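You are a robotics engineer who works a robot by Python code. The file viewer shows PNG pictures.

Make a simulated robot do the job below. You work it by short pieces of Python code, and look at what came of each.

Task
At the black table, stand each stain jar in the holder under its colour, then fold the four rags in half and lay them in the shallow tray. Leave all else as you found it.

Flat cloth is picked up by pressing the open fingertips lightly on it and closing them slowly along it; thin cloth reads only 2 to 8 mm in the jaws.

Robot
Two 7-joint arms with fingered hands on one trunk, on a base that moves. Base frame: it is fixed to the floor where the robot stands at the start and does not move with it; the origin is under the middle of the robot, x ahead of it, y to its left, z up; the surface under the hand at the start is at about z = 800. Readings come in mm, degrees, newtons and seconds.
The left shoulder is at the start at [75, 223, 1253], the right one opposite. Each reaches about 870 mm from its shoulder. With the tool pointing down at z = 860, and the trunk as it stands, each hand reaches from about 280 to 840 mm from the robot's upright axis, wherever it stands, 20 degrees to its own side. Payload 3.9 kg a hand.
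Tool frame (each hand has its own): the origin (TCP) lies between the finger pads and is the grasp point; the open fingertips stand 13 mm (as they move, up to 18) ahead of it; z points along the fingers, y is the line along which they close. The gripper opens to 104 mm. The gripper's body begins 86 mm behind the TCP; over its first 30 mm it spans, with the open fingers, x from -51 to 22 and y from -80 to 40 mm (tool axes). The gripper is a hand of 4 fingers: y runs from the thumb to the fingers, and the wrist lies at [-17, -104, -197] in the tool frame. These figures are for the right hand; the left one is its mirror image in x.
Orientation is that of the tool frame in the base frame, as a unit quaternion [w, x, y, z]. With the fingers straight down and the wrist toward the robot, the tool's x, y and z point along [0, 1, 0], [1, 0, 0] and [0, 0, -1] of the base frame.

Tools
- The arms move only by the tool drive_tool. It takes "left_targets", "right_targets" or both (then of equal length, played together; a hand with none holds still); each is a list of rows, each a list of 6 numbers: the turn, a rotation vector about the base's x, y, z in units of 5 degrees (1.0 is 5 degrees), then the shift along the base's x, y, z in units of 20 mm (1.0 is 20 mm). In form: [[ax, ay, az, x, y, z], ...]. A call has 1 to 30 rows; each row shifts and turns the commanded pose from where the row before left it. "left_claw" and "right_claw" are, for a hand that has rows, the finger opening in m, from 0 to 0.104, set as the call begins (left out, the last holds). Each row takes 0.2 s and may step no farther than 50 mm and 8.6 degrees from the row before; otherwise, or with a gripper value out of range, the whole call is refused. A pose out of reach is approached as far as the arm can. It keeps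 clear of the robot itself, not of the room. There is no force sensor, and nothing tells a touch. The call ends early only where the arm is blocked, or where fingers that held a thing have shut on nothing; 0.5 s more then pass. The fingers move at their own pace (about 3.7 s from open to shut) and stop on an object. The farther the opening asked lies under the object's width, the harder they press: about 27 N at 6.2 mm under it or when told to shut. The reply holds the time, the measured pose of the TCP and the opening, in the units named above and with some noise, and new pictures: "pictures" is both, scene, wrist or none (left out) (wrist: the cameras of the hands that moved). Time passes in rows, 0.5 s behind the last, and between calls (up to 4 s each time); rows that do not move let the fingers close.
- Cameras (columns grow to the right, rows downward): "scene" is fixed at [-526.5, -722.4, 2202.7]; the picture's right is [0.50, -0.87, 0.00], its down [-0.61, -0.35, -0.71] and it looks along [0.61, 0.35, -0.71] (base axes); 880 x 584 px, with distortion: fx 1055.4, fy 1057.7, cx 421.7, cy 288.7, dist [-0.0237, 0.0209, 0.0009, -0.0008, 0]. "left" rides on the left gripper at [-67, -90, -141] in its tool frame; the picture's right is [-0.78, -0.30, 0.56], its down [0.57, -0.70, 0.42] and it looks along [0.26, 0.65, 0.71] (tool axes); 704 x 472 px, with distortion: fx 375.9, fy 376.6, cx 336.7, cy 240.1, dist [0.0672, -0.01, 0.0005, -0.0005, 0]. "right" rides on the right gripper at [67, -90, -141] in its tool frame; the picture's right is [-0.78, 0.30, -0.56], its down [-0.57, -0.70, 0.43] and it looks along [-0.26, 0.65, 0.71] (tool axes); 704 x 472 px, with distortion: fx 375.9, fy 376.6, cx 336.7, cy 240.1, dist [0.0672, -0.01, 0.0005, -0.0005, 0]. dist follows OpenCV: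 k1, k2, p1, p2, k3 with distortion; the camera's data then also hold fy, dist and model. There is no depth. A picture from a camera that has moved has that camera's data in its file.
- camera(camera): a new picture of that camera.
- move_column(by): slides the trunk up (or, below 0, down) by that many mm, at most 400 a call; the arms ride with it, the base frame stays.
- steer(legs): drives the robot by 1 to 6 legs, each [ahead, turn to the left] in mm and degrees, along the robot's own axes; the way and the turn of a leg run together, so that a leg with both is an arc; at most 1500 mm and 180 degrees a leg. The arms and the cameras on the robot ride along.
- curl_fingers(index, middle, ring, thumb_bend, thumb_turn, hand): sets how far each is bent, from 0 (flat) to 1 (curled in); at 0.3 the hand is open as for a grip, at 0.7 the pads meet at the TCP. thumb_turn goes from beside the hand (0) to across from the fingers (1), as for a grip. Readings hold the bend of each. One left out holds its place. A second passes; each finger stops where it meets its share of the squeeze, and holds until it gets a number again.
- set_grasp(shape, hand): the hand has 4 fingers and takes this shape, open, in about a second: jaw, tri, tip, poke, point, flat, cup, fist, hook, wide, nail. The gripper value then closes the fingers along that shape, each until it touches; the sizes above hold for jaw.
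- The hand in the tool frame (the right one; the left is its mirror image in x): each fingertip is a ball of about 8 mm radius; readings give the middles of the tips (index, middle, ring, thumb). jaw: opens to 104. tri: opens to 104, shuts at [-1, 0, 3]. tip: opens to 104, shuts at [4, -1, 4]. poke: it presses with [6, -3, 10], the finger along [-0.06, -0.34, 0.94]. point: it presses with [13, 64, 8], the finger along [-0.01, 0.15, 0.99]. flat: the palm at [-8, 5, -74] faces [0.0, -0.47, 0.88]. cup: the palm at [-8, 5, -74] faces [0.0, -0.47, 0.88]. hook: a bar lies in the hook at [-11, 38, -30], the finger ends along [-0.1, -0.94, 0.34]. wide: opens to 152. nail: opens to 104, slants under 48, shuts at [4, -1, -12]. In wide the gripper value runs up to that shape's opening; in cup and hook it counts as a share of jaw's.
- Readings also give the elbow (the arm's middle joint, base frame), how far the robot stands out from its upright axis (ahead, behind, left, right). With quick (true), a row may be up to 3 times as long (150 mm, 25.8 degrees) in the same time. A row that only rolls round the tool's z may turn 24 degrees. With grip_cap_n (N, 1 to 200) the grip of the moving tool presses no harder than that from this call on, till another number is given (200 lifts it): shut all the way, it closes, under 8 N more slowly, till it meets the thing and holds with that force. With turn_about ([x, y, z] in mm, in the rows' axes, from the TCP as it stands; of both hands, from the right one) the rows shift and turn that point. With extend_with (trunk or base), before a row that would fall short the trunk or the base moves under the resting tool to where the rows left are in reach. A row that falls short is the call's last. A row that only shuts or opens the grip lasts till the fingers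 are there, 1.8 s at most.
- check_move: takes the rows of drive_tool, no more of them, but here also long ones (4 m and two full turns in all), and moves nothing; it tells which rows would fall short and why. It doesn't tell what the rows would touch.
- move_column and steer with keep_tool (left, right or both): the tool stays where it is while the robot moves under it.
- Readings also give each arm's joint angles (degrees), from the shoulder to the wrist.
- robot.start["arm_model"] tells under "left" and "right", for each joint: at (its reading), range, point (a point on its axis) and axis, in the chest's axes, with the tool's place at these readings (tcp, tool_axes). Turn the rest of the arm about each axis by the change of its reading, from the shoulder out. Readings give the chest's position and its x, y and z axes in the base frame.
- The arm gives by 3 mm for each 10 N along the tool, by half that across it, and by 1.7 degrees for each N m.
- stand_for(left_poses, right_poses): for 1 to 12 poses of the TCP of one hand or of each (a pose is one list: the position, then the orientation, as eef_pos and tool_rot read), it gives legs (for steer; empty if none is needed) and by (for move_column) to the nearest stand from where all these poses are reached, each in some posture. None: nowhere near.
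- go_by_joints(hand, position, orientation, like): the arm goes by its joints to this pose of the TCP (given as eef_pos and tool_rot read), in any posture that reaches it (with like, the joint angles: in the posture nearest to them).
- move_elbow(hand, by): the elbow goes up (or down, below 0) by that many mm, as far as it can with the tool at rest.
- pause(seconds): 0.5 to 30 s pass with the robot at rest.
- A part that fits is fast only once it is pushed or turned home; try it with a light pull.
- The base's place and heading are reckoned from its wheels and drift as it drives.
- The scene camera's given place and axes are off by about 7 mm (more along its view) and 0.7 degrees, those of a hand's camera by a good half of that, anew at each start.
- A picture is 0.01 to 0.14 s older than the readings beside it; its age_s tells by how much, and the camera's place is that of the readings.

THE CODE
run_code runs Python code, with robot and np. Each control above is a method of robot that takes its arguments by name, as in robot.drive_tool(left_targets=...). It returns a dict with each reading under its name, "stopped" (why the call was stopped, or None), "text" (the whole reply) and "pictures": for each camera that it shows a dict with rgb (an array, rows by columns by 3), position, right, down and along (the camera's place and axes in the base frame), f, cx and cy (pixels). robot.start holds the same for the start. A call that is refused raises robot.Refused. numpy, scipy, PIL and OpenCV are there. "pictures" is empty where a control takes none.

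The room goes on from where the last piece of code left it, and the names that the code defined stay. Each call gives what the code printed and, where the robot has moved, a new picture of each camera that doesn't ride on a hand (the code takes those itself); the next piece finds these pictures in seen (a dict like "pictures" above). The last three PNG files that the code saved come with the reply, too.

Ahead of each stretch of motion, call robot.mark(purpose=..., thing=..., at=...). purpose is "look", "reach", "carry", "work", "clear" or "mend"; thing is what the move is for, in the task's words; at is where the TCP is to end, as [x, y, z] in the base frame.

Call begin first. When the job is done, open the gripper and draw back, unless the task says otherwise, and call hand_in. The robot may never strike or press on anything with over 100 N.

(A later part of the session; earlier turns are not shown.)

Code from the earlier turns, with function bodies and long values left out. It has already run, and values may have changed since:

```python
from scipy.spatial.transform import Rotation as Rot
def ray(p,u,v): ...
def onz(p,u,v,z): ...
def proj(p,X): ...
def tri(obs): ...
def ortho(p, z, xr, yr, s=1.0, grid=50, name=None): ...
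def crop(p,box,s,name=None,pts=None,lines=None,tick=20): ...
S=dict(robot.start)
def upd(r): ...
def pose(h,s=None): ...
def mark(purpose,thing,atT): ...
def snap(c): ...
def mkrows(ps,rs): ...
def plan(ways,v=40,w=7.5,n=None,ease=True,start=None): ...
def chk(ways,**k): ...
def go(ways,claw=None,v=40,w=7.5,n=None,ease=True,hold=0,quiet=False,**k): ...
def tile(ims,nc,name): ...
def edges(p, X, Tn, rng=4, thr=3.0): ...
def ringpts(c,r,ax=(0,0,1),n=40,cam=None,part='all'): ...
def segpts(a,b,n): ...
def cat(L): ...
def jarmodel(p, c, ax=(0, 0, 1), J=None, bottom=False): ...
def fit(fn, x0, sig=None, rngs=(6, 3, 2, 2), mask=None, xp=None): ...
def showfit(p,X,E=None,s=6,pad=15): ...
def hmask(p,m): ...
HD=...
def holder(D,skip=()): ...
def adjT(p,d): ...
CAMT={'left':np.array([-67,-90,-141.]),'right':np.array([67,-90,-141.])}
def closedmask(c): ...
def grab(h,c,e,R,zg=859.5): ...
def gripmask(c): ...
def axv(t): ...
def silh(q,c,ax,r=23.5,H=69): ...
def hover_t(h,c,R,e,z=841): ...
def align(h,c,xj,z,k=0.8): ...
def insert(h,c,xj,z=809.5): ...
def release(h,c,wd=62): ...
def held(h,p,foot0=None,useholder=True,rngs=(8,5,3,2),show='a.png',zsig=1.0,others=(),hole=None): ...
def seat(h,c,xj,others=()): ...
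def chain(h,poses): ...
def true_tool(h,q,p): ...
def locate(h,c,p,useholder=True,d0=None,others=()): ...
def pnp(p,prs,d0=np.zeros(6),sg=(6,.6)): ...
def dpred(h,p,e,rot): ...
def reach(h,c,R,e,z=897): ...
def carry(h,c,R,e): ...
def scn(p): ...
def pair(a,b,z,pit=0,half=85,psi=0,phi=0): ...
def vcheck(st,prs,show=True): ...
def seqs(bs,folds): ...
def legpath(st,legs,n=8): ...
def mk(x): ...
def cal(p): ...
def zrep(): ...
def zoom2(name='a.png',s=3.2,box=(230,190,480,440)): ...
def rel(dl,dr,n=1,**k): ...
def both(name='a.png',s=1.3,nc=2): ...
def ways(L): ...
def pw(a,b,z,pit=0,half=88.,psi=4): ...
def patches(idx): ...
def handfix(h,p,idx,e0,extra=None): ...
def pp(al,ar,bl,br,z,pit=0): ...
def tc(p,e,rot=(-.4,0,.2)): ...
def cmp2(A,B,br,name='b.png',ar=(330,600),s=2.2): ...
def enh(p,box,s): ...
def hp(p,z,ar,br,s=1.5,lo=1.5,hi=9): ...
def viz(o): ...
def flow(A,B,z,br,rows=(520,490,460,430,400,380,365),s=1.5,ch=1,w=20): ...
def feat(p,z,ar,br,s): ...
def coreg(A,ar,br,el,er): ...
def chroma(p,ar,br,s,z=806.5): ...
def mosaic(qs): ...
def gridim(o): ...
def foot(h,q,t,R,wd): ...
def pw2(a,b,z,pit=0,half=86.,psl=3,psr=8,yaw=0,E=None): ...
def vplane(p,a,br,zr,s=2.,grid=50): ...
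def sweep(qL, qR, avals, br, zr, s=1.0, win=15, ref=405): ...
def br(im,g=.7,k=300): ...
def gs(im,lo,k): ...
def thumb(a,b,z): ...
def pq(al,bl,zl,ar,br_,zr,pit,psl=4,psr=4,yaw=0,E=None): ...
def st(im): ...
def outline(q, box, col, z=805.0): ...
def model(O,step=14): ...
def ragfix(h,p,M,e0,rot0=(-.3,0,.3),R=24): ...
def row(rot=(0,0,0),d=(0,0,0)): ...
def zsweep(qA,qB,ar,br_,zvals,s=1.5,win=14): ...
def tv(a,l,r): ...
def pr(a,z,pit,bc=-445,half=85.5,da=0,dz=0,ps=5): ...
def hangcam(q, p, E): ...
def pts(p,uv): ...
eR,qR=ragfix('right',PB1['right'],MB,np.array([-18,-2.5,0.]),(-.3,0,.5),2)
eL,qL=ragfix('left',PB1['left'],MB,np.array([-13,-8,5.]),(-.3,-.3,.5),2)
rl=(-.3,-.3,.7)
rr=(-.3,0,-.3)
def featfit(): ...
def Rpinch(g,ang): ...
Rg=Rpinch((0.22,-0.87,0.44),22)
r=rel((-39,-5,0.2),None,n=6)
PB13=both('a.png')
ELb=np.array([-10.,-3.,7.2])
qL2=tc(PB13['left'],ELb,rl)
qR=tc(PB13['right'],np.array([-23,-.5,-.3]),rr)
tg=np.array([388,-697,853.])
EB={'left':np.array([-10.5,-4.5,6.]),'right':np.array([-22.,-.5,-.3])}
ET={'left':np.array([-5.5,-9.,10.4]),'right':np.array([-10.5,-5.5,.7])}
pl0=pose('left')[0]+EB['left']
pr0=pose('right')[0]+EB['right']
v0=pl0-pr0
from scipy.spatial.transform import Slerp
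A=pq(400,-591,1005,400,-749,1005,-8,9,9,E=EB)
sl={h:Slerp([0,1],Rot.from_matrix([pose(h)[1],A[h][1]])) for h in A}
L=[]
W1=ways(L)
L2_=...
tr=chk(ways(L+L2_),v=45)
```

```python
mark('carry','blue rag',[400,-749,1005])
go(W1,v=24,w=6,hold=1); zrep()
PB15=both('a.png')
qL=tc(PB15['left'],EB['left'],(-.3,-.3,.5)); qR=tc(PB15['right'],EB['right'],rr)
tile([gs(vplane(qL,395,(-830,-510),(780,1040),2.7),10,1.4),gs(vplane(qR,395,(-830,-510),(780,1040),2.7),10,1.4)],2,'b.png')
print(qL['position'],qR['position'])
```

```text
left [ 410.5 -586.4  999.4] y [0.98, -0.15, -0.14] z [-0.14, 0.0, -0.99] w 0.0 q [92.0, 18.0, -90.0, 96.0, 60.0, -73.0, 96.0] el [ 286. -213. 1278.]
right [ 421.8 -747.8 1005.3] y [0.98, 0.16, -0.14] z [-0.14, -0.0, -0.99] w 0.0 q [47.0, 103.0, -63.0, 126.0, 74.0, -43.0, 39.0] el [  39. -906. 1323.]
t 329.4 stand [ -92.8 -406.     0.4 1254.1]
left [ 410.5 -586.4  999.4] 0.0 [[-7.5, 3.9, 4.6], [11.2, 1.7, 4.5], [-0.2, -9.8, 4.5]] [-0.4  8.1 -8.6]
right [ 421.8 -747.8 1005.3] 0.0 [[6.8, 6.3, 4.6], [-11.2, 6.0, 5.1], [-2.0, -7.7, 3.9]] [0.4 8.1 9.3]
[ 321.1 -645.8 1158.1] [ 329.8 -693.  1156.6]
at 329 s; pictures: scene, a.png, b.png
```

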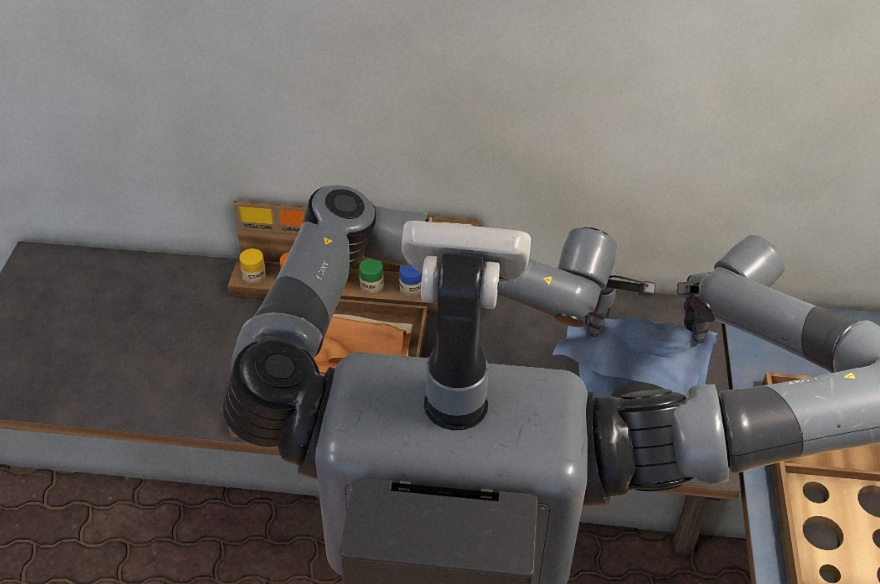

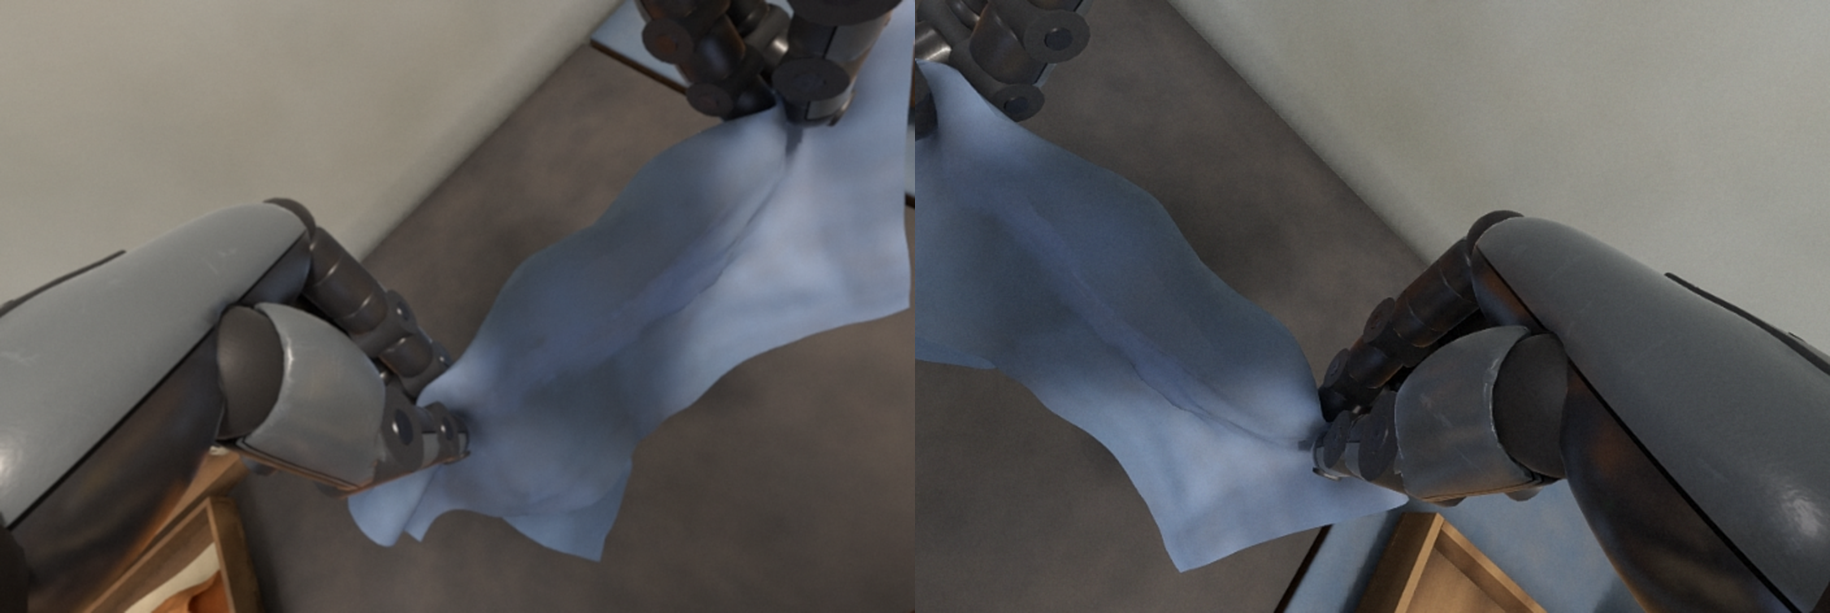

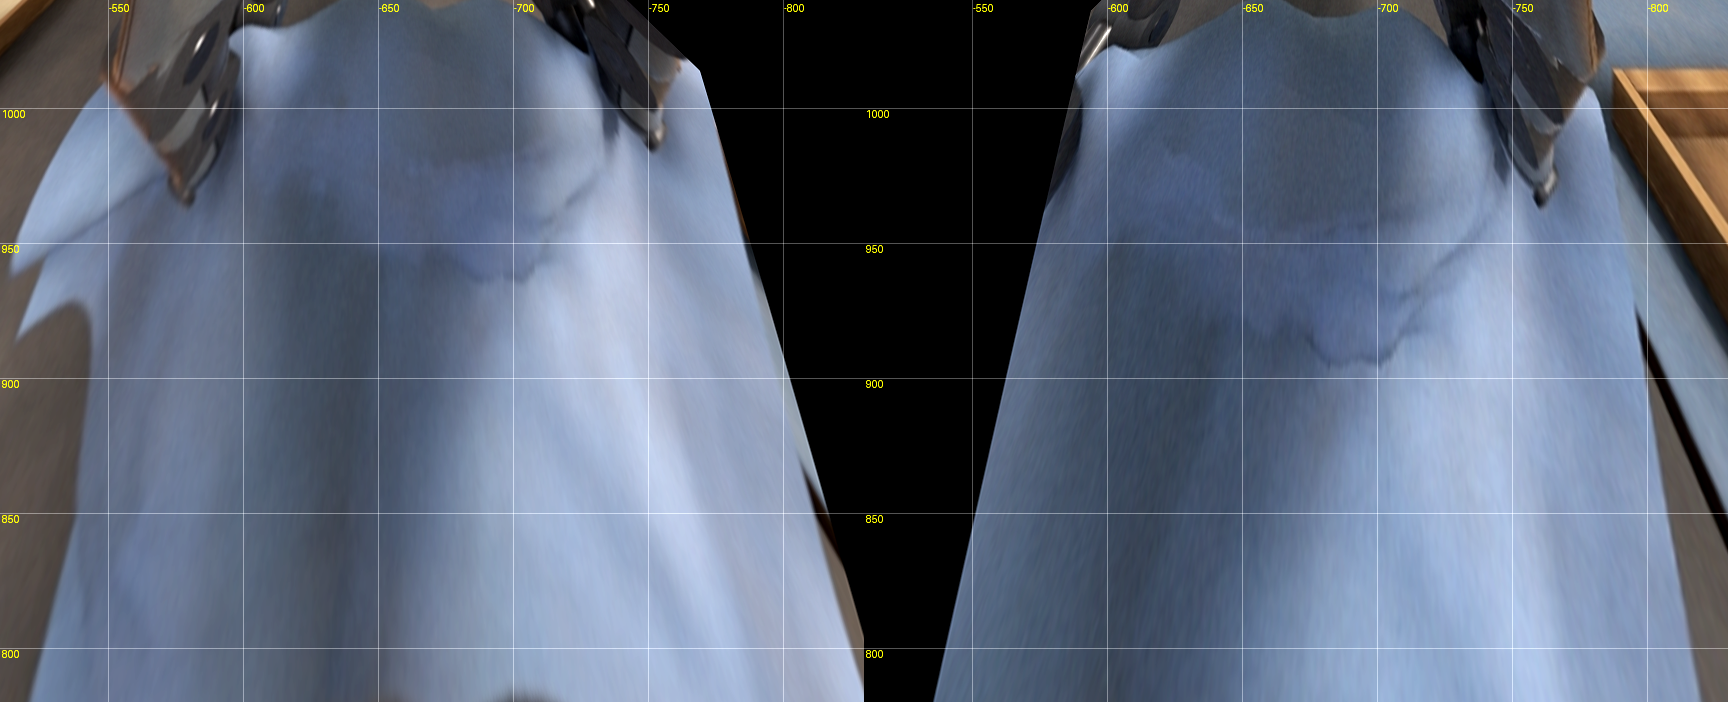

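```python
sc=snap('scene'); qs=scn(sc)
tile([gs(crop(sc,(530,280,750,420),6.5),10,1.5)],1,'a.png')
tile([gs(crop(PB15['left'],(250,270,520,472),3.4),10,1.7),gs(crop(PB15['right'],(0,240,400,472),2.4),10,1.7)],2,'b.png')
```

```text
(obs)
at 330 s; pictures: a.png, b.png
```

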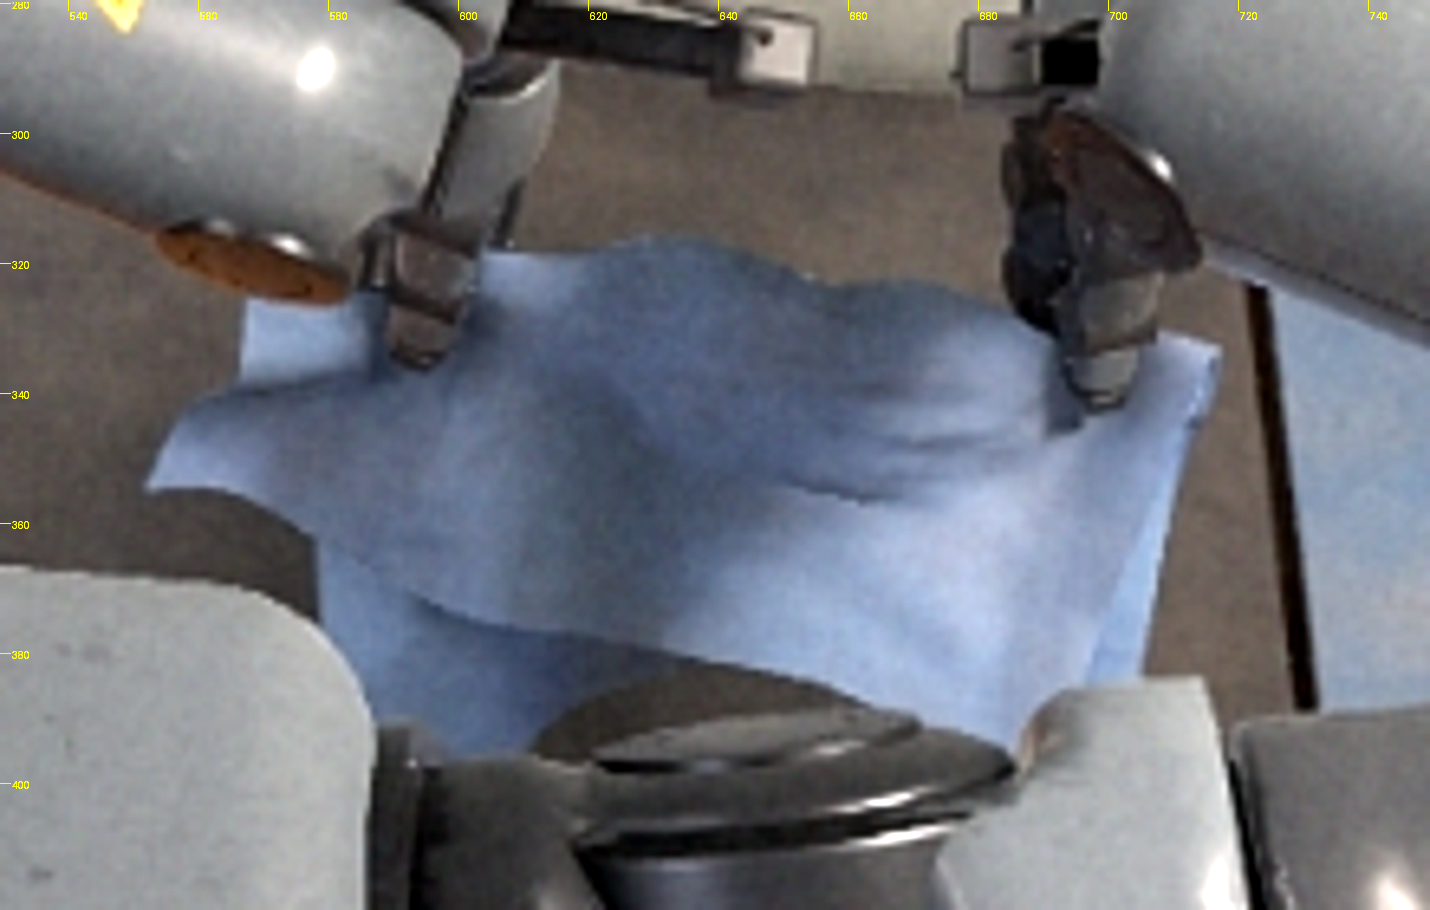

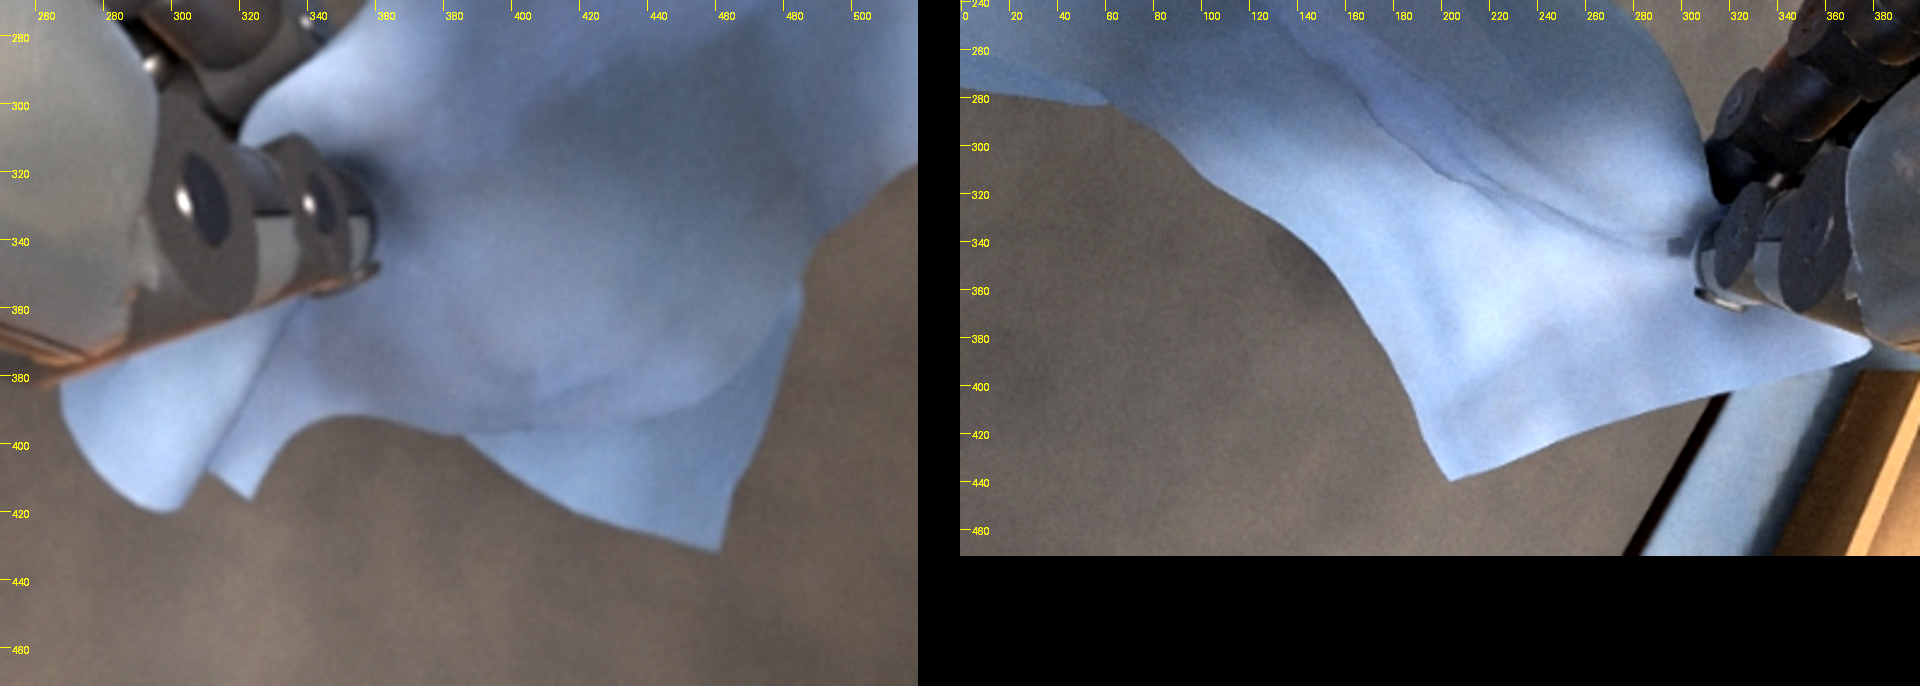

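```python
pl=pose('left')[0]+EB['left']; pr_=pose('right')[0]+EB['right']
c1=tri([(qs,552,354.5),(qL,323.5,416.5)]); print('near-left',c1,np.linalg.norm(c1[0]-pl))
c2=tri([(qL,699.5,235),(qR,204.5,440)]); print('near-right',c2,np.linalg.norm(c2[0]-pr_))
c3=tri([(qs,717,333),(qR,379,384)]); print('fold right',c3)
for z in (850,860,870,880,890,900):
    X=onz(qL,461,431.5,z); print(z,X,np.linalg.norm(X-pl),proj(qs,X[None])[0],proj(qR,X[None])[0])
# near edge between the corners, from the scene outline
for (u,v) in [(578,363),(600,375),(630,378),(655,385),(675,392)]:
    for z in (): pass
    o,d=ray(qs,u,v); best_=[]
    for z in np.arange(870,990,2.):
        X=onz(qs,u,v,z); uv=proj(qL,X[None])[0]
        if 0<uv[0]<703 and 0<uv[1]<471:
            px=PB15['left']['rgb'][int(uv[1]),int(uv[0])].astype(int); best_.append((z,px[2]-px[0]>12))
    tr_z=[best_[i][0] for i in range(1,len(best_)) if best_[i][1]!=best_[i-1][1]]
    print((u,v),[(z,onz(qs,u,v,z).round()) for z in tr_z])
print(pl,pr_)
```

```text
near-left (array([ 386.6, -530.7,  940.8]), [0.7, 0.7]) 89.27361306961492
near-right (array([ 348.1, -753.6,  897.1]), [3.9, 3.9]) 119.82058433165682
fold right (array([ 393.4, -777.9, 1012.9]), [1.8, 1.8])
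850 [ 346.1 -573.9  850. ] 165.34285644501028 [572.6 412. ] [-51.5 255.5]
860 [ 345.3 -576.2  860. ] 156.0269473784117 [574.6 408.6] [-54.7 254.1]
870 [ 344.5 -578.5  870. ] 146.8427020719321 [576.7 405.2] [-58.  252.5]
880 [ 343.7 -580.9  880. ] 137.8164457097808 [578.8 401.8] [-61.7 250.8]
890 [ 342.9 -583.2  890. ] 128.9813512764457 [580.9 398.4] [-65.6 248.9]
900 [ 342.1 -585.6  900. ] 120.3795163590924 [583.  394.9] [-69.9 246.9]
(578, 363) [(np.float64(946.0), array([ 368., -572.,  946.]))]
(600, 375) [(np.float64(950.0), array([ 343., -607.,  950.]))]
(630, 378) [(np.float64(924.0), array([ 366., -657.,  924.]))]
(655, 385) [(np.float64(912.0), array([ 366., -699.,  912.]))]
(675, 392) [(np.float64(912.0), array([ 355., -730.,  912.]))]
[ 400.  -590.9 1005.4] [ 399.8 -748.3 1005. ]
at 330 s; pictures: none, as the robot has not moved
```

```python
def epi(u,v,q,img,z0=820,z1=990):
    b=[]
    for z in np.arange(z0,z1,1.):
        X=onz(qs,u,v,z); uv=proj(q,X[None])[0]
        if 0<uv[0]<703 and 0<uv[1]<471:
            px=img[int(uv[1]),int(uv[0])].astype(int); b.append((z,px[2]-px[0]>12,uv))
    return [(onz(qs,u,v,b[i][0]).round().tolist(),b[i][2].round().tolist()) for i in range(1,len(b)) if b[i][1]!=b[i-1][1]]
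for (u,v) in [(612,394),(619,387),(630,381),(578.5,365),(579.5,372)]:
    print((u,v),epi(u,v,qL,PB15['left']['rgb']),'|',epi(u,v,qR,PB15['right']['rgb']))
print(tri([(qs,567,338),(qL,298,420)]), tri([(qs,567.5,325),(qL,268,386)]))
```

```text
(612, 394) [([377.0, -636.0, 868.0], [495.0, 338.0])] | [([366.0, -634.0, 881.0], [66.0, 285.0])]
(619, 387) [([372.0, -644.0, 892.0], [504.0, 330.0])] | [([363.0, -643.0, 903.0], [72.0, 290.0])]
(630, 381) [([367.0, -659.0, 915.0], [525.0, 316.0])] | [([360.0, -657.0, 923.0], [90.0, 303.0])]
(578.5, 365) [([366.0, -573.0, 944.0], [395.0, 407.0])] | []
(579.5, 372) [([357.0, -576.0, 937.0], [412.0, 418.0])] | []
(array([ 374.8, -549. ,  996.5]), [2.0, 2.0]) (array([ 392. , -548.6, 1008. ]), [2.0, 2.0])
at 330 s; pictures: none, as the robot has not moved
```

```python
EM={h:(EB[h]+ET[h])/2 for h in EB}
ZS=817.; E_=300.
def lay(xl,hl,xr,hr,pit,yaw=0,bl=-87,brr=-245,ps=8): return pq(E_+xl,bl,ZS+hl,E_+xr,brr,ZS+hr,pit,ps,ps,yaw,E=ET)
T1=[pq(400,-340,1010,400,-498,1000,-8,9,9,E=EM),pq(365,-150,1008,362,-308,985,-12,8,8,E=ET),lay(32,170,24,143,-15)]
T2=[lay(62,140,50,113,-15),lay(107,108,86,86,-15,-6)]
T3=[lay(75,90,88,82,-15,0),lay(56,66,88,78,-15,6),lay(88,22,114,22,-5,8,-85,-246)]
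tr=chk(ways(T1+T2+T3),v=40)
print(np.linalg.norm(tr['left'][0]+ET['left']-tr['right'][0]-ET['right'],axis=1).round())
print([round(np.linalg.norm(a+Ra.as_matrix()@CAMT['left']-b-Rb.as_matrix()@CAMT['right'])) for a,Ra,b,Rb in zip(*tr['left'],*tr['right'])])
```

```text
21 rows: every row is in reach
left fingertips at the last pose, as now bent (base frame): [[398.0, 80.0, 824.0], [389.0, 96.0, 824.0], [380.0, 114.0, 892.0], [382.0, 81.0, 825.0]]
right fingertips at the last pose, as now bent (base frame): [[485.0, -46.0, 833.0], [496.0, -60.0, 833.0], [505.0, -78.0, 903.0], [480.0, -61.0, 835.0]]
[158. 158. 158. 159. 159. 159. 160. 160. 161. 161. 162. 163. 164. 167. 164. 160. 161. 160. 159. 162. 163. 163.]
[57, 57, 58, 58, 58, 59, 59, 60, 60, 59, 59, 59, 60, 63, 60, 56, 57, 56, 59, 64, 62, 61]
at 330 s; pictures: scene
```

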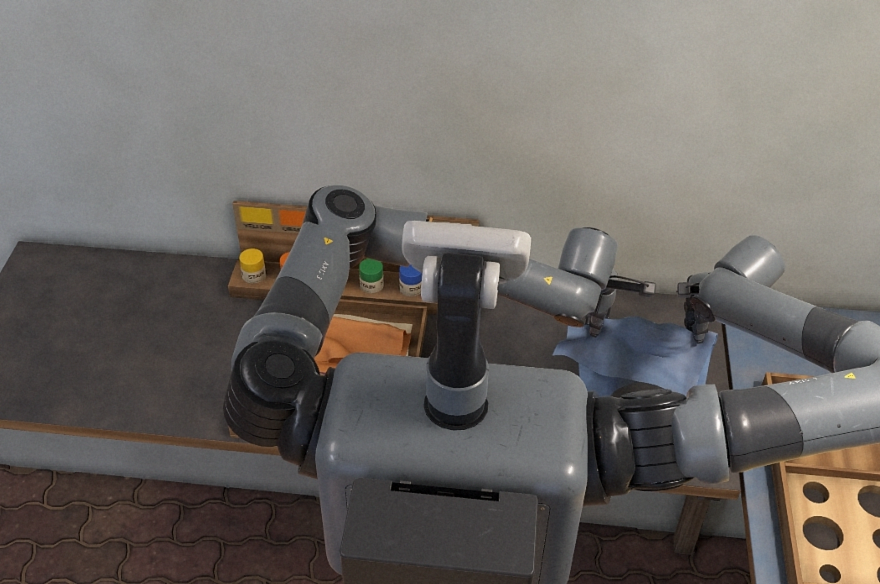

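```python
for (u,v) in [(716,340),(710,360),(706,382)]:
    print((u,v),[onz(qs,u,v,z).round().tolist() for z in (880,900,920,940,960,980,1000)])
print('near edge')
for (u,v) in [(707,360),(697,383)]:
    print((u,v),epi(u,v,qR,PB15['right']['rgb'],880,1020))
for xr in (-10,-30):
    T1b=T1[:2]+[lay(18,170,xr,143,-18,-8)]
    rows,tr=plan(ways(T1b+T2),v=40); r=robot.check_move(**rows); print(xr,'\n'.join(l for l in r['text'].split('\n') if 'fingertips' not in l))
```

```text
(716, 340) [[507.0, -812.0, 880.0], [488.0, -807.0, 900.0], [469.0, -802.0, 920.0], [450.0, -796.0, 940.0], [431.0, -791.0, 960.0], [412.0, -786.0, 980.0], [392.0, -780.0, 1000.0]]
(710, 360) [[460.0, -799.0, 880.0], [442.0, -794.0, 900.0], [423.0, -788.0, 920.0], [405.0, -783.0, 940.0], [386.0, -778.0, 960.0], [368.0, -773.0, 980.0], [349.0, -768.0, 1000.0]]
(706, 382) [[410.0, -789.0, 880.0], [393.0, -784.0, 900.0], [375.0, -779.0, 920.0], [357.0, -774.0, 940.0], [339.0, -769.0, 960.0], [322.0, -764.0, 980.0], [304.0, -759.0, 1000.0]]
near edge
(707, 360) [([407.0, -779.0, 937.0], [321.0, 369.0]), ([377.0, -771.0, 969.0], [308.0, 407.0]), ([351.0, -764.0, 998.0], [290.0, 460.0])]
(697, 383) [([359.0, -761.0, 934.0], [247.0, 426.0])]
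-10 every row is in reach
-30 every row is in reach
at 330 s; pictures: scene
```

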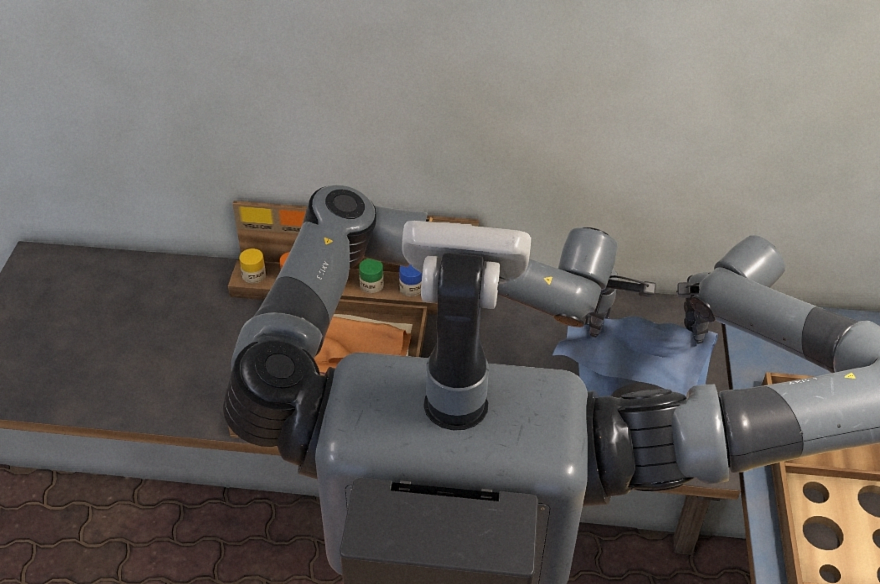

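```python
def L_(al,zl,ar,zr,pit,yaw=0,bl=-88,brr=-244,ps=8): return pq(al,bl,zl,ar,brr,zr,pit,ps,ps,yaw,E=ET)
T1=[pq(400,-340,1010,400,-498,1000,-8,9,9,E=EM),pq(362,-165,1010,345,-321,988,-12,8,8,-3,E=ET),L_(302,992,264,966,-15,-8,-92,-245),L_(303,968,265,942,-15,-8,-90,-244)]
T2=[L_(345,953,310,930,-15,-8,-89,-244),L_(403,924,382,903,-15,-6)]
tr=chk(ways(T1+T2),v=36)
print(np.linalg.norm(tr['left'][0]+ET['left']-tr['right'][0]-ET['right'],axis=1).round())
print([round(np.linalg.norm(a+Ra.as_matrix()@CAMT['left']-b-Rb.as_matrix()@CAMT['right'])) for a,Ra,b,Rb in zip(*tr['left'],*tr['right'])])
print(S['stands out'])
```

```text
22 rows: every row is in reach
left fingertips at the last pose, as now bent (base frame): [[411.0, 81.0, 909.0], [406.0, 98.0, 909.0], [413.0, 121.0, 975.0], [396.0, 85.0, 912.0]]
right fingertips at the last pose, as now bent (base frame): [[456.0, -57.0, 896.0], [464.0, -73.0, 896.0], [479.0, -90.0, 965.0], [449.0, -70.0, 900.0]]
[158. 157. 155. 153. 151. 149. 147. 146. 144. 143. 142. 141. 142. 144. 146. 149. 153. 160. 160. 159. 159. 159. 159.]
[57, 56, 54, 52, 50, 48, 47, 45, 44, 41, 39, 38, 38, 40, 42, 46, 50, 56, 56, 55, 55, 54, 54]
[570.0, 240.0, 280.0, 580.0]
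at 330 s; pictures: scene
```

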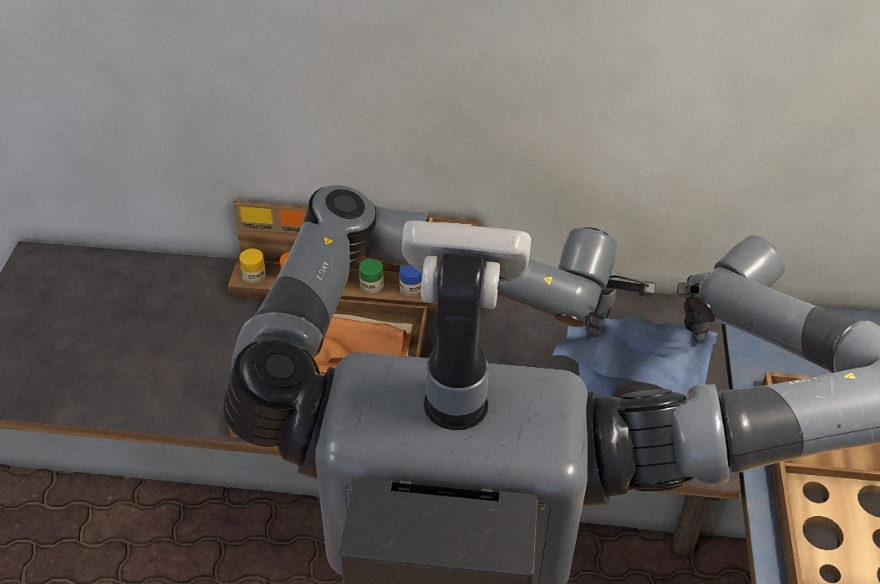

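```python
from scipy.interpolate import PchipInterpolator
def sync(L,v=30,vs=None,ease=True):
    hs=['left','right']; P0={h:np.array([pose(h)[0]]+[x[h][0] for x in L]) for h in hs}
    R0={h:Rot.from_matrix([pose(h)[1]]+[x[h][1] for x in L]) for h in hs}
    vs=vs or [v]*len(L)
    seg=np.array([max(max(np.linalg.norm(P0[h][i+1]-P0[h][i]) for h in hs)/vs[i],max(np.degrees((R0[h][i+1]*R0[h][i].inv()).magnitude()) for h in hs)/5) for i in range(len(L))])
    t=np.r_[0,np.cumsum(seg)]; n=int(np.ceil(t[-1]))+(1 if ease else 0)
    w=np.ones(n)
    if ease and n>2: w[0]=w[-1]=.5
    u=np.r_[0,np.cumsum(w)]/w.sum()*t[-1]; u[-1]=t[-1]
    tr={h:(PchipInterpolator(t,P0[h])(u),Slerp(t,R0[h])(np.clip(u,0,t[-1]))) for h in hs}
    rows={h+'_targets':mkrows(list(tr[h][0]),tr[h][1]) for h in hs}
    return rows,tr
def schk(L,E=None,**k):
    E=E or ET; rows,tr=sync(L,**k); r=robot.check_move(**rows)
    print(len(rows['left_targets']),'\n'.join(l for l in r['text'].split('\n') if 'fingertips' not in l))
    print('gap',np.linalg.norm(tr['left'][0]+E['left']-tr['right'][0]-E['right'],axis=1).round())
    print('cams',[round(np.linalg.norm(a+Ra.as_matrix()@CAMT['left']-b-Rb.as_matrix()@CAMT['right'])) for a,Ra,b,Rb in zip(*tr['left'],*tr['right'])])
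    print('max step',max(np.linalg.norm(np.diff(tr[h][0],axis=0),axis=1).max() for h in tr)); return rows
rows=schk(T1+T2,vs=[42,42,34,16,18,16])
```

```text
24 every row is in reach
gap [158. 158. 159. 159. 159. 159. 159. 159. 158. 158. 158. 158. 158. 159. 159. 160. 161. 161. 161. 160. 160. 160. 159. 159. 159.]
cams [57, 58, 58, 58, 58, 58, 58, 58, 57, 55, 54, 54, 54, 54, 55, 56, 56, 56, 56, 55, 55, 55, 54, 54, 54]
max step 44.68469579746744
at 330 s; pictures: scene
```

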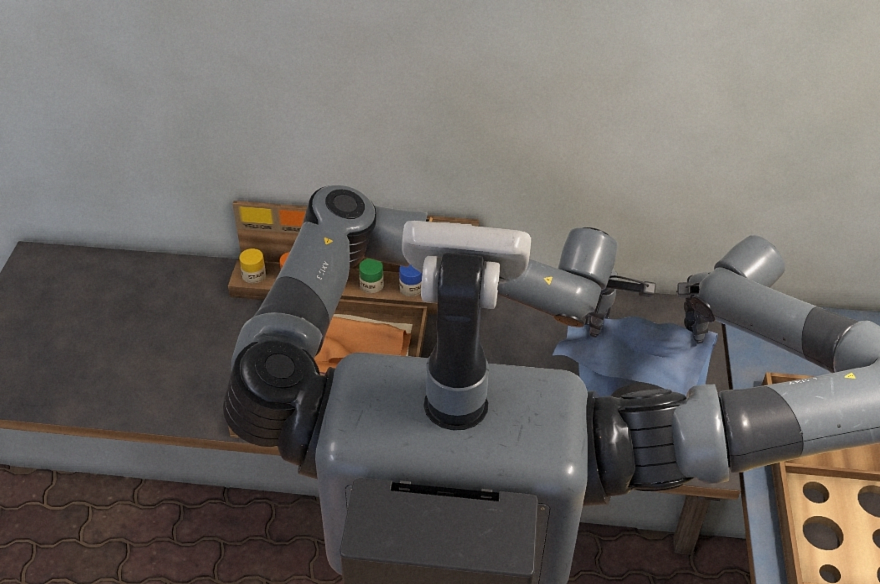

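```python
def sgo(L,hold=0,claw=None,**k):
    kw={x:k.pop(x) for x in list(k) if x not in ('v','vs','ease')}
    rows,tr=sync(L,**k)
    for key in rows: rows[key]=rows[key]+[[0.]*6]*hold
    for h,c in (claw or {}).items(): kw[h+'_claw']=c/1000
    r=upd(robot.drive_tool(**rows,**kw))
    if r['stopped']: print(r['text'][:500])
    return r
mark('carry','blue rag',[264,-245,966])
sgo(T1[:3],vs=[42,42,32],hold=2); zrep()
PB16=both('a.png')
def look(P,z=820,ar=(200,600),fix=True,name='b.png',s=2.2):
    global eL,eR,qL,qR
    qL=tc(P['left'],ET['left']); qR=tc(P['right'],ET['right'])
    if fix:
        try:
            eL,qL=ragfix('left',P['left'],patches([2,3,4]),ET['left'],(-.4,0,.2),5)
            eR,qR=ragfix('right',P['right'],patches([0,1,2]),ET['right'],(-.4,0,.2),5)
        except Exception as ex: print('fix',ex)
    tile([gs(ortho(q,z,ar,(-340,10),s,50),10,1.3) for q in (qL,qR)],2,name)
look(PB16,fix=False)
```

```text
left [306.4 -83.3 980.8] 0.0 [[-7.5, 3.9, 4.6], [11.2, 1.7, 4.5], [-0.2, -9.8, 4.5]] [ -0.1  15.  -16.2]
right [ 275.1 -237.9  966.2] 0.0 [[6.8, 6.3, 4.6], [-11.2, 6.0, 5.1], [-2.0, -7.7, 3.9]] [ 2.3 14.6 -0.3]
at 334 s; pictures: scene, a.png, b.png
```

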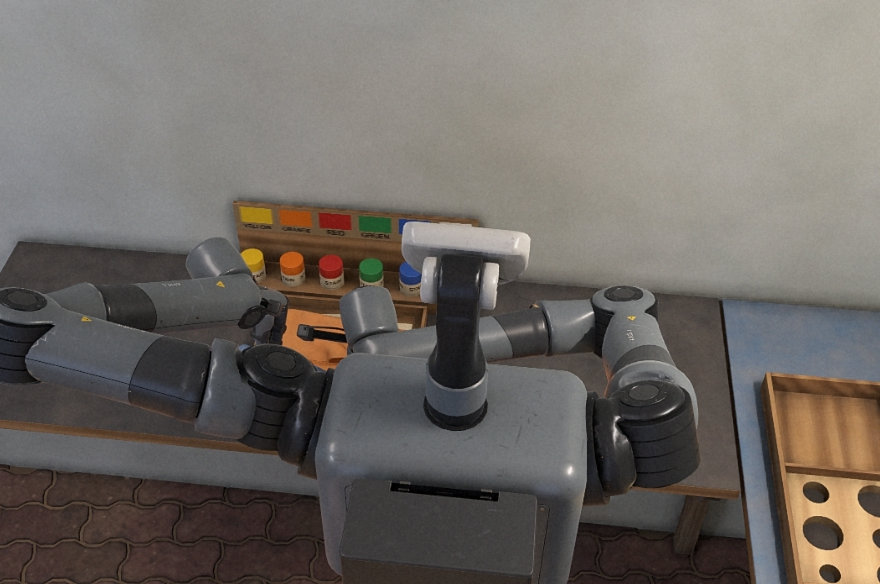

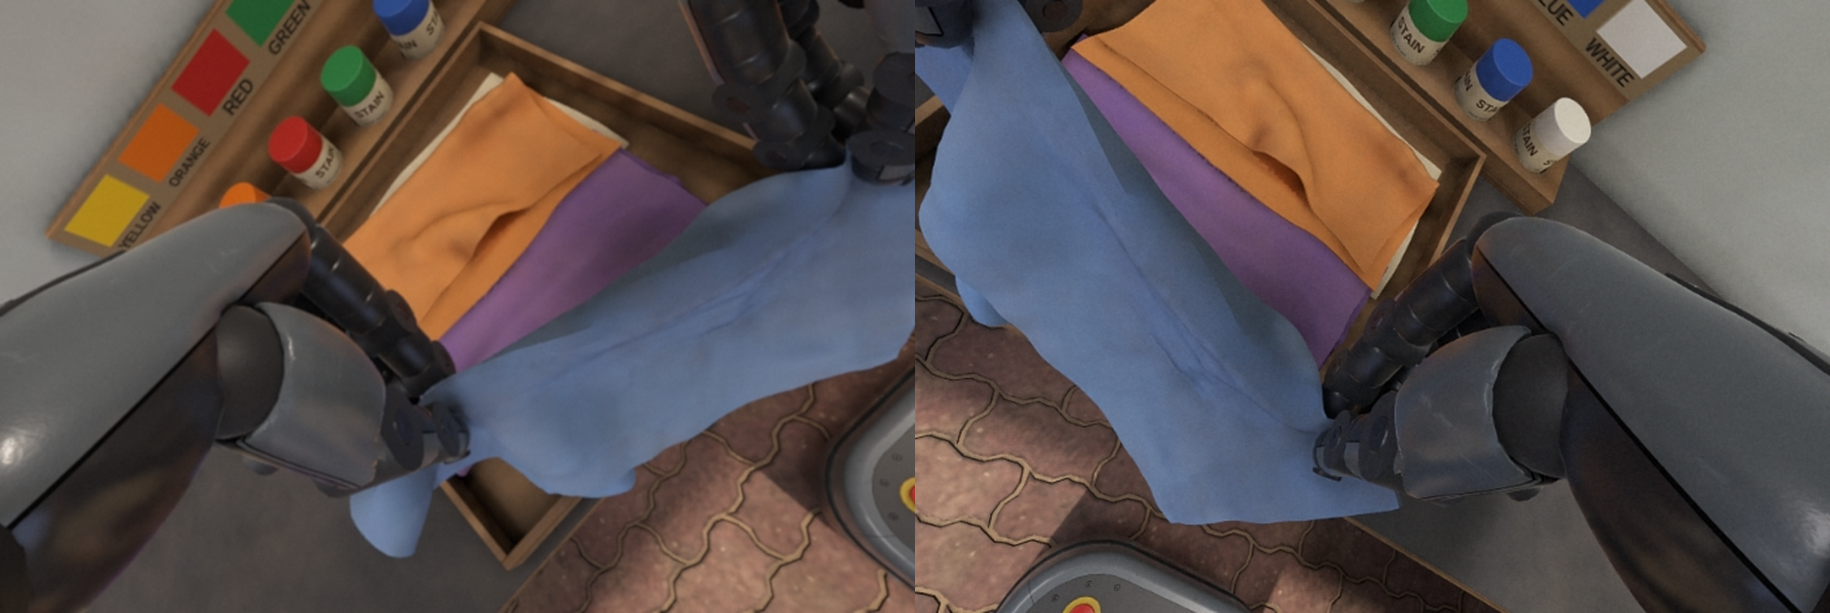

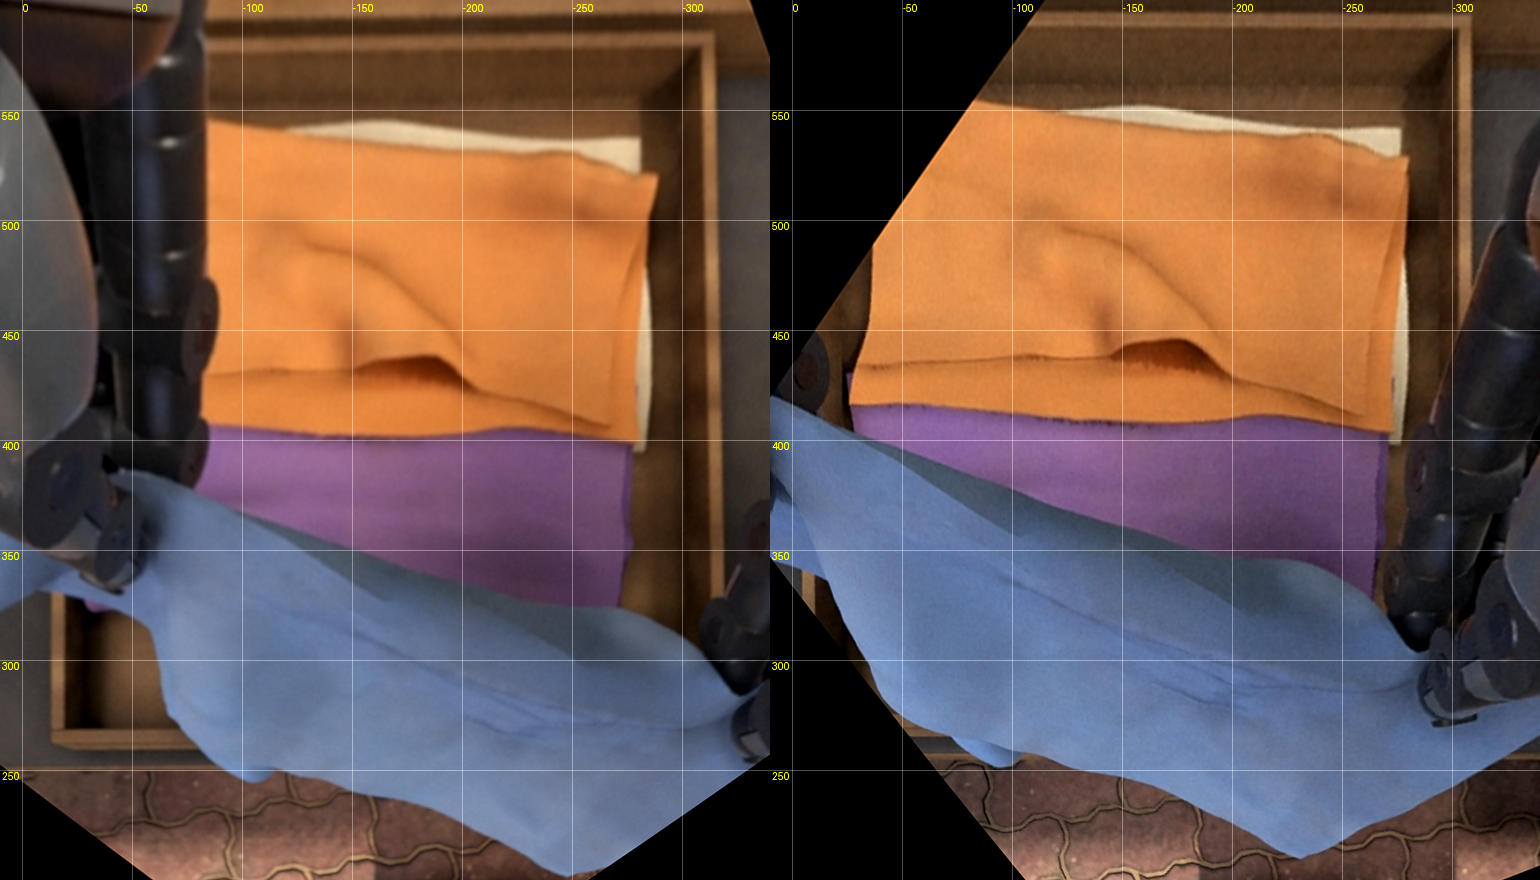

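```python
tile([gs(crop(PB15['left'],(250,290,520,472),3.4),10,1.7),gs(crop(PB16['left'],(250,290,520,472),3.4),20,1.6),gs(crop(PB16['right'],(0,60,270,300),3.),20,1.6)],2,'a.png')
eL,qL=ragfix('left',PB16['left'],patches([2,3,4,5]),ET['left'],(-.4,0,.2),8)
eR,qR=ragfix('right',PB16['right'],cat([patches([0,1]),holder(HD,skip=range(6))]),ET['right'],(-.4,0,.2),8)
```

```text
left [-4.69, -6.35, 12.26, -0.06, -0.27, -0.23] (108, 0.07) true [303.2 -88.9 993.8] e [-3.1 -5.5 13. ]
right [-4.77, -7.85, -2.85, -0.63, 0.03, 0.29] (76, 0.12) true [ 262.8 -246.6  966.3] e [-12.3  -8.7   0.1]
at 334 s; pictures: a.png
```

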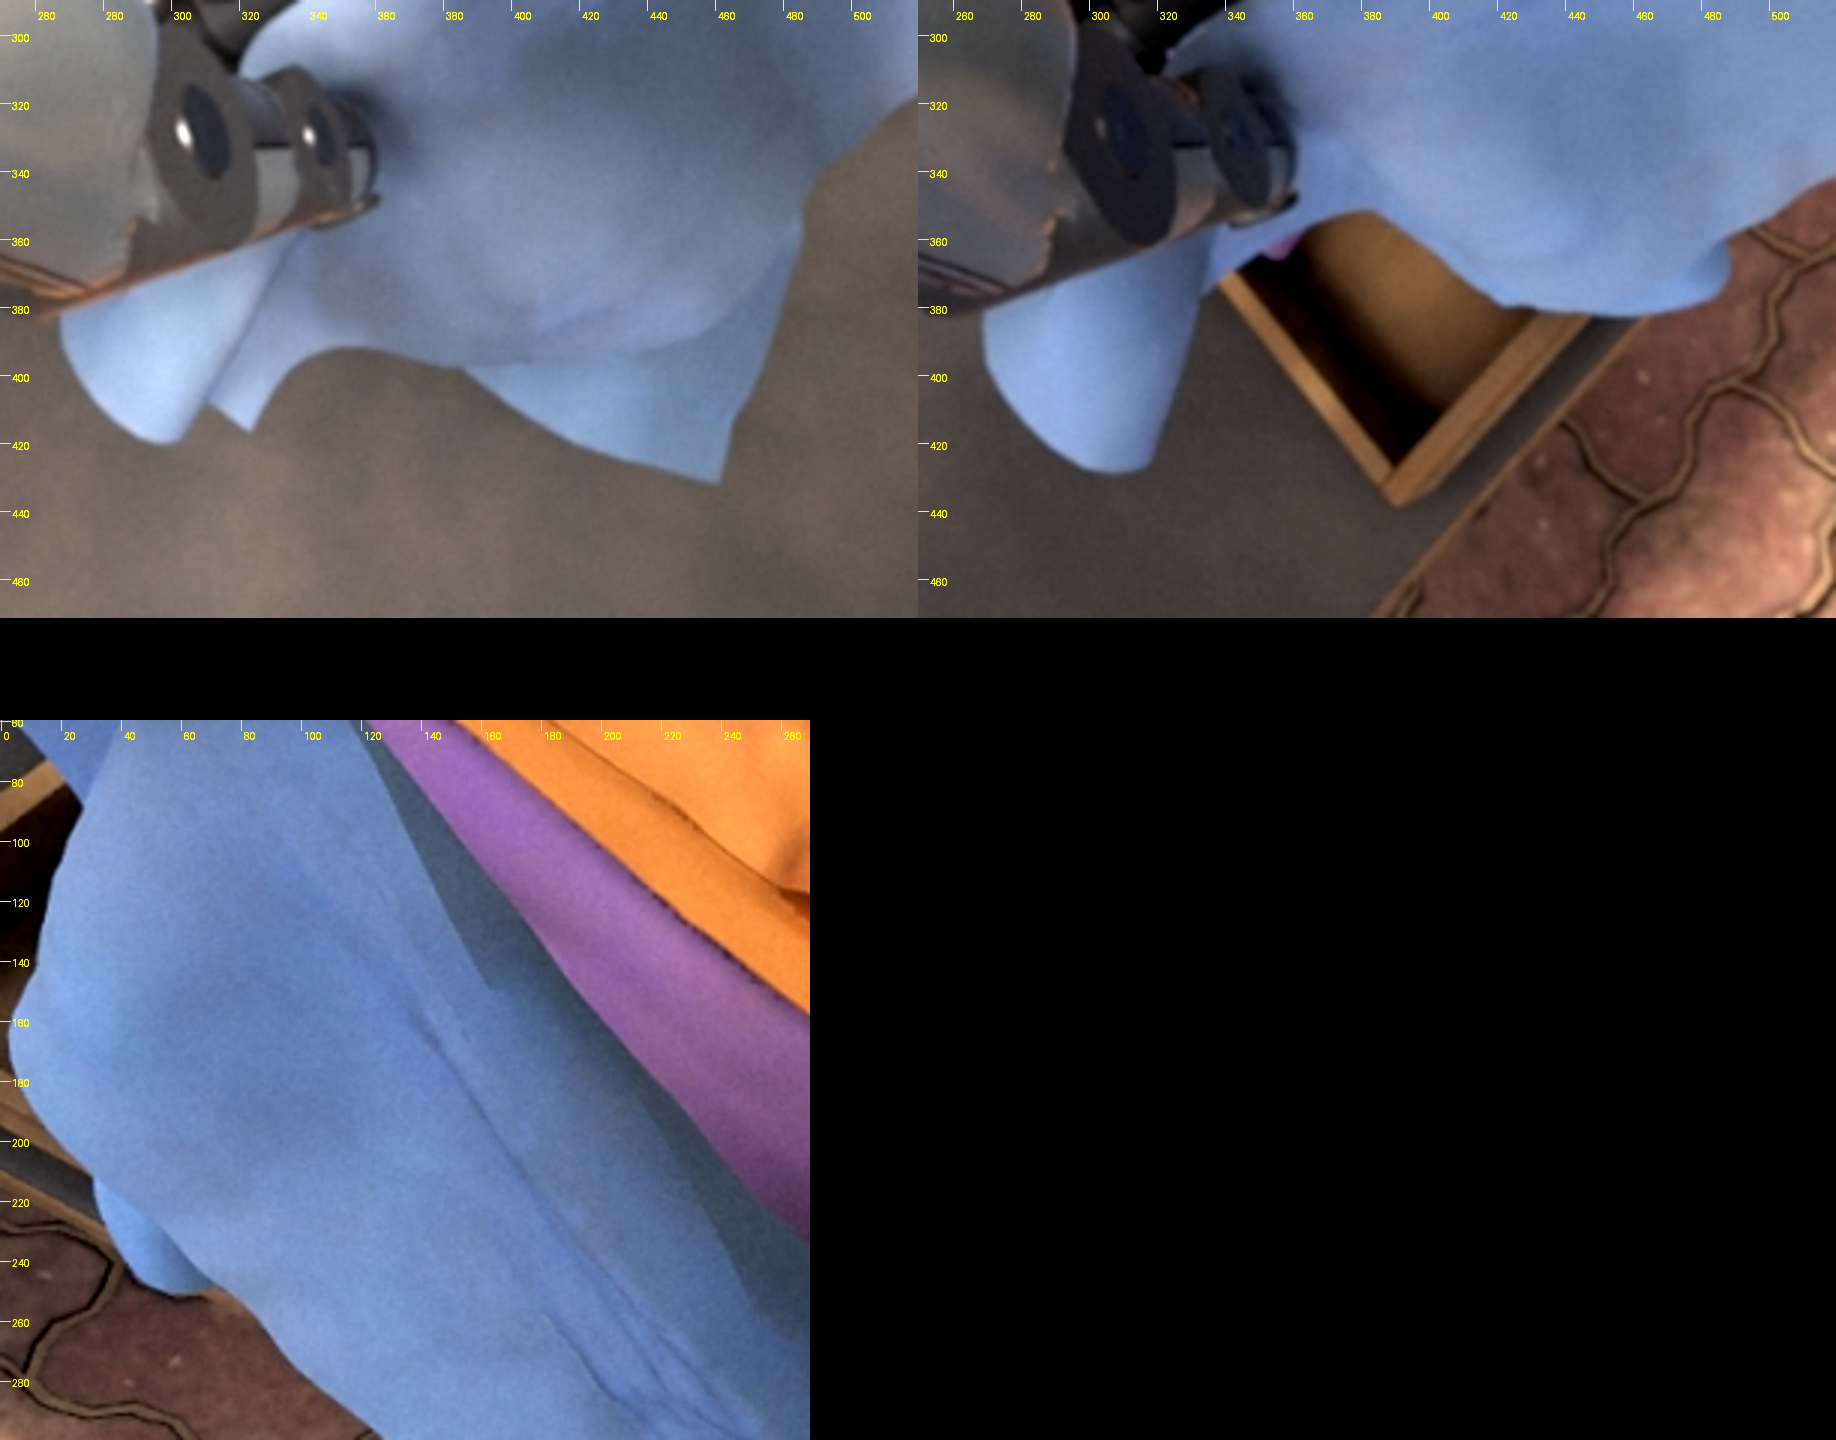

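```python
ET={'left':np.array([-4.,-6.5,12.]),'right':np.array([-12.,-7.5,.4])}
T2=[L_(303,962,266,938,-15,-8,-88,-245),L_(338,944,306,922,-16,-8,-87,-245),L_(392,922,372,902,-18,-6,-86,-246)]
rows=schk(T2,vs=[16,18,16])
mark('work','fold the blue rag into the tray',[372,-246,902])
sgo(T2,vs=[16,18,16],hold=1); zrep()
PB17=both('a.png'); look(PB17,ar=(220,560),fix=False)
```

```text
10 every row is in reach
gap [163. 163. 163. 163. 163. 163. 163. 162. 162. 162. 162.]
cams [53, 53, 53, 53, 52, 52, 52, 52, 52, 52, 53]
max step 19.822102823852827
left [397.1 -80.  909.8] 0.0 [[-7.5, 3.9, 4.6], [11.2, 1.7, 4.5], [-0.2, -9.8, 4.5]] [ -0.2  18.3 -14.1]
right [ 384.  -239.7  901.2] 0.0 [[6.8, 6.3, 4.6], [-11.2, 6.0, 5.1], [-2.0, -7.7, 3.9]] [ 2.3 18.   2.1]
at 337 s; pictures: scene, a.png, b.png
```

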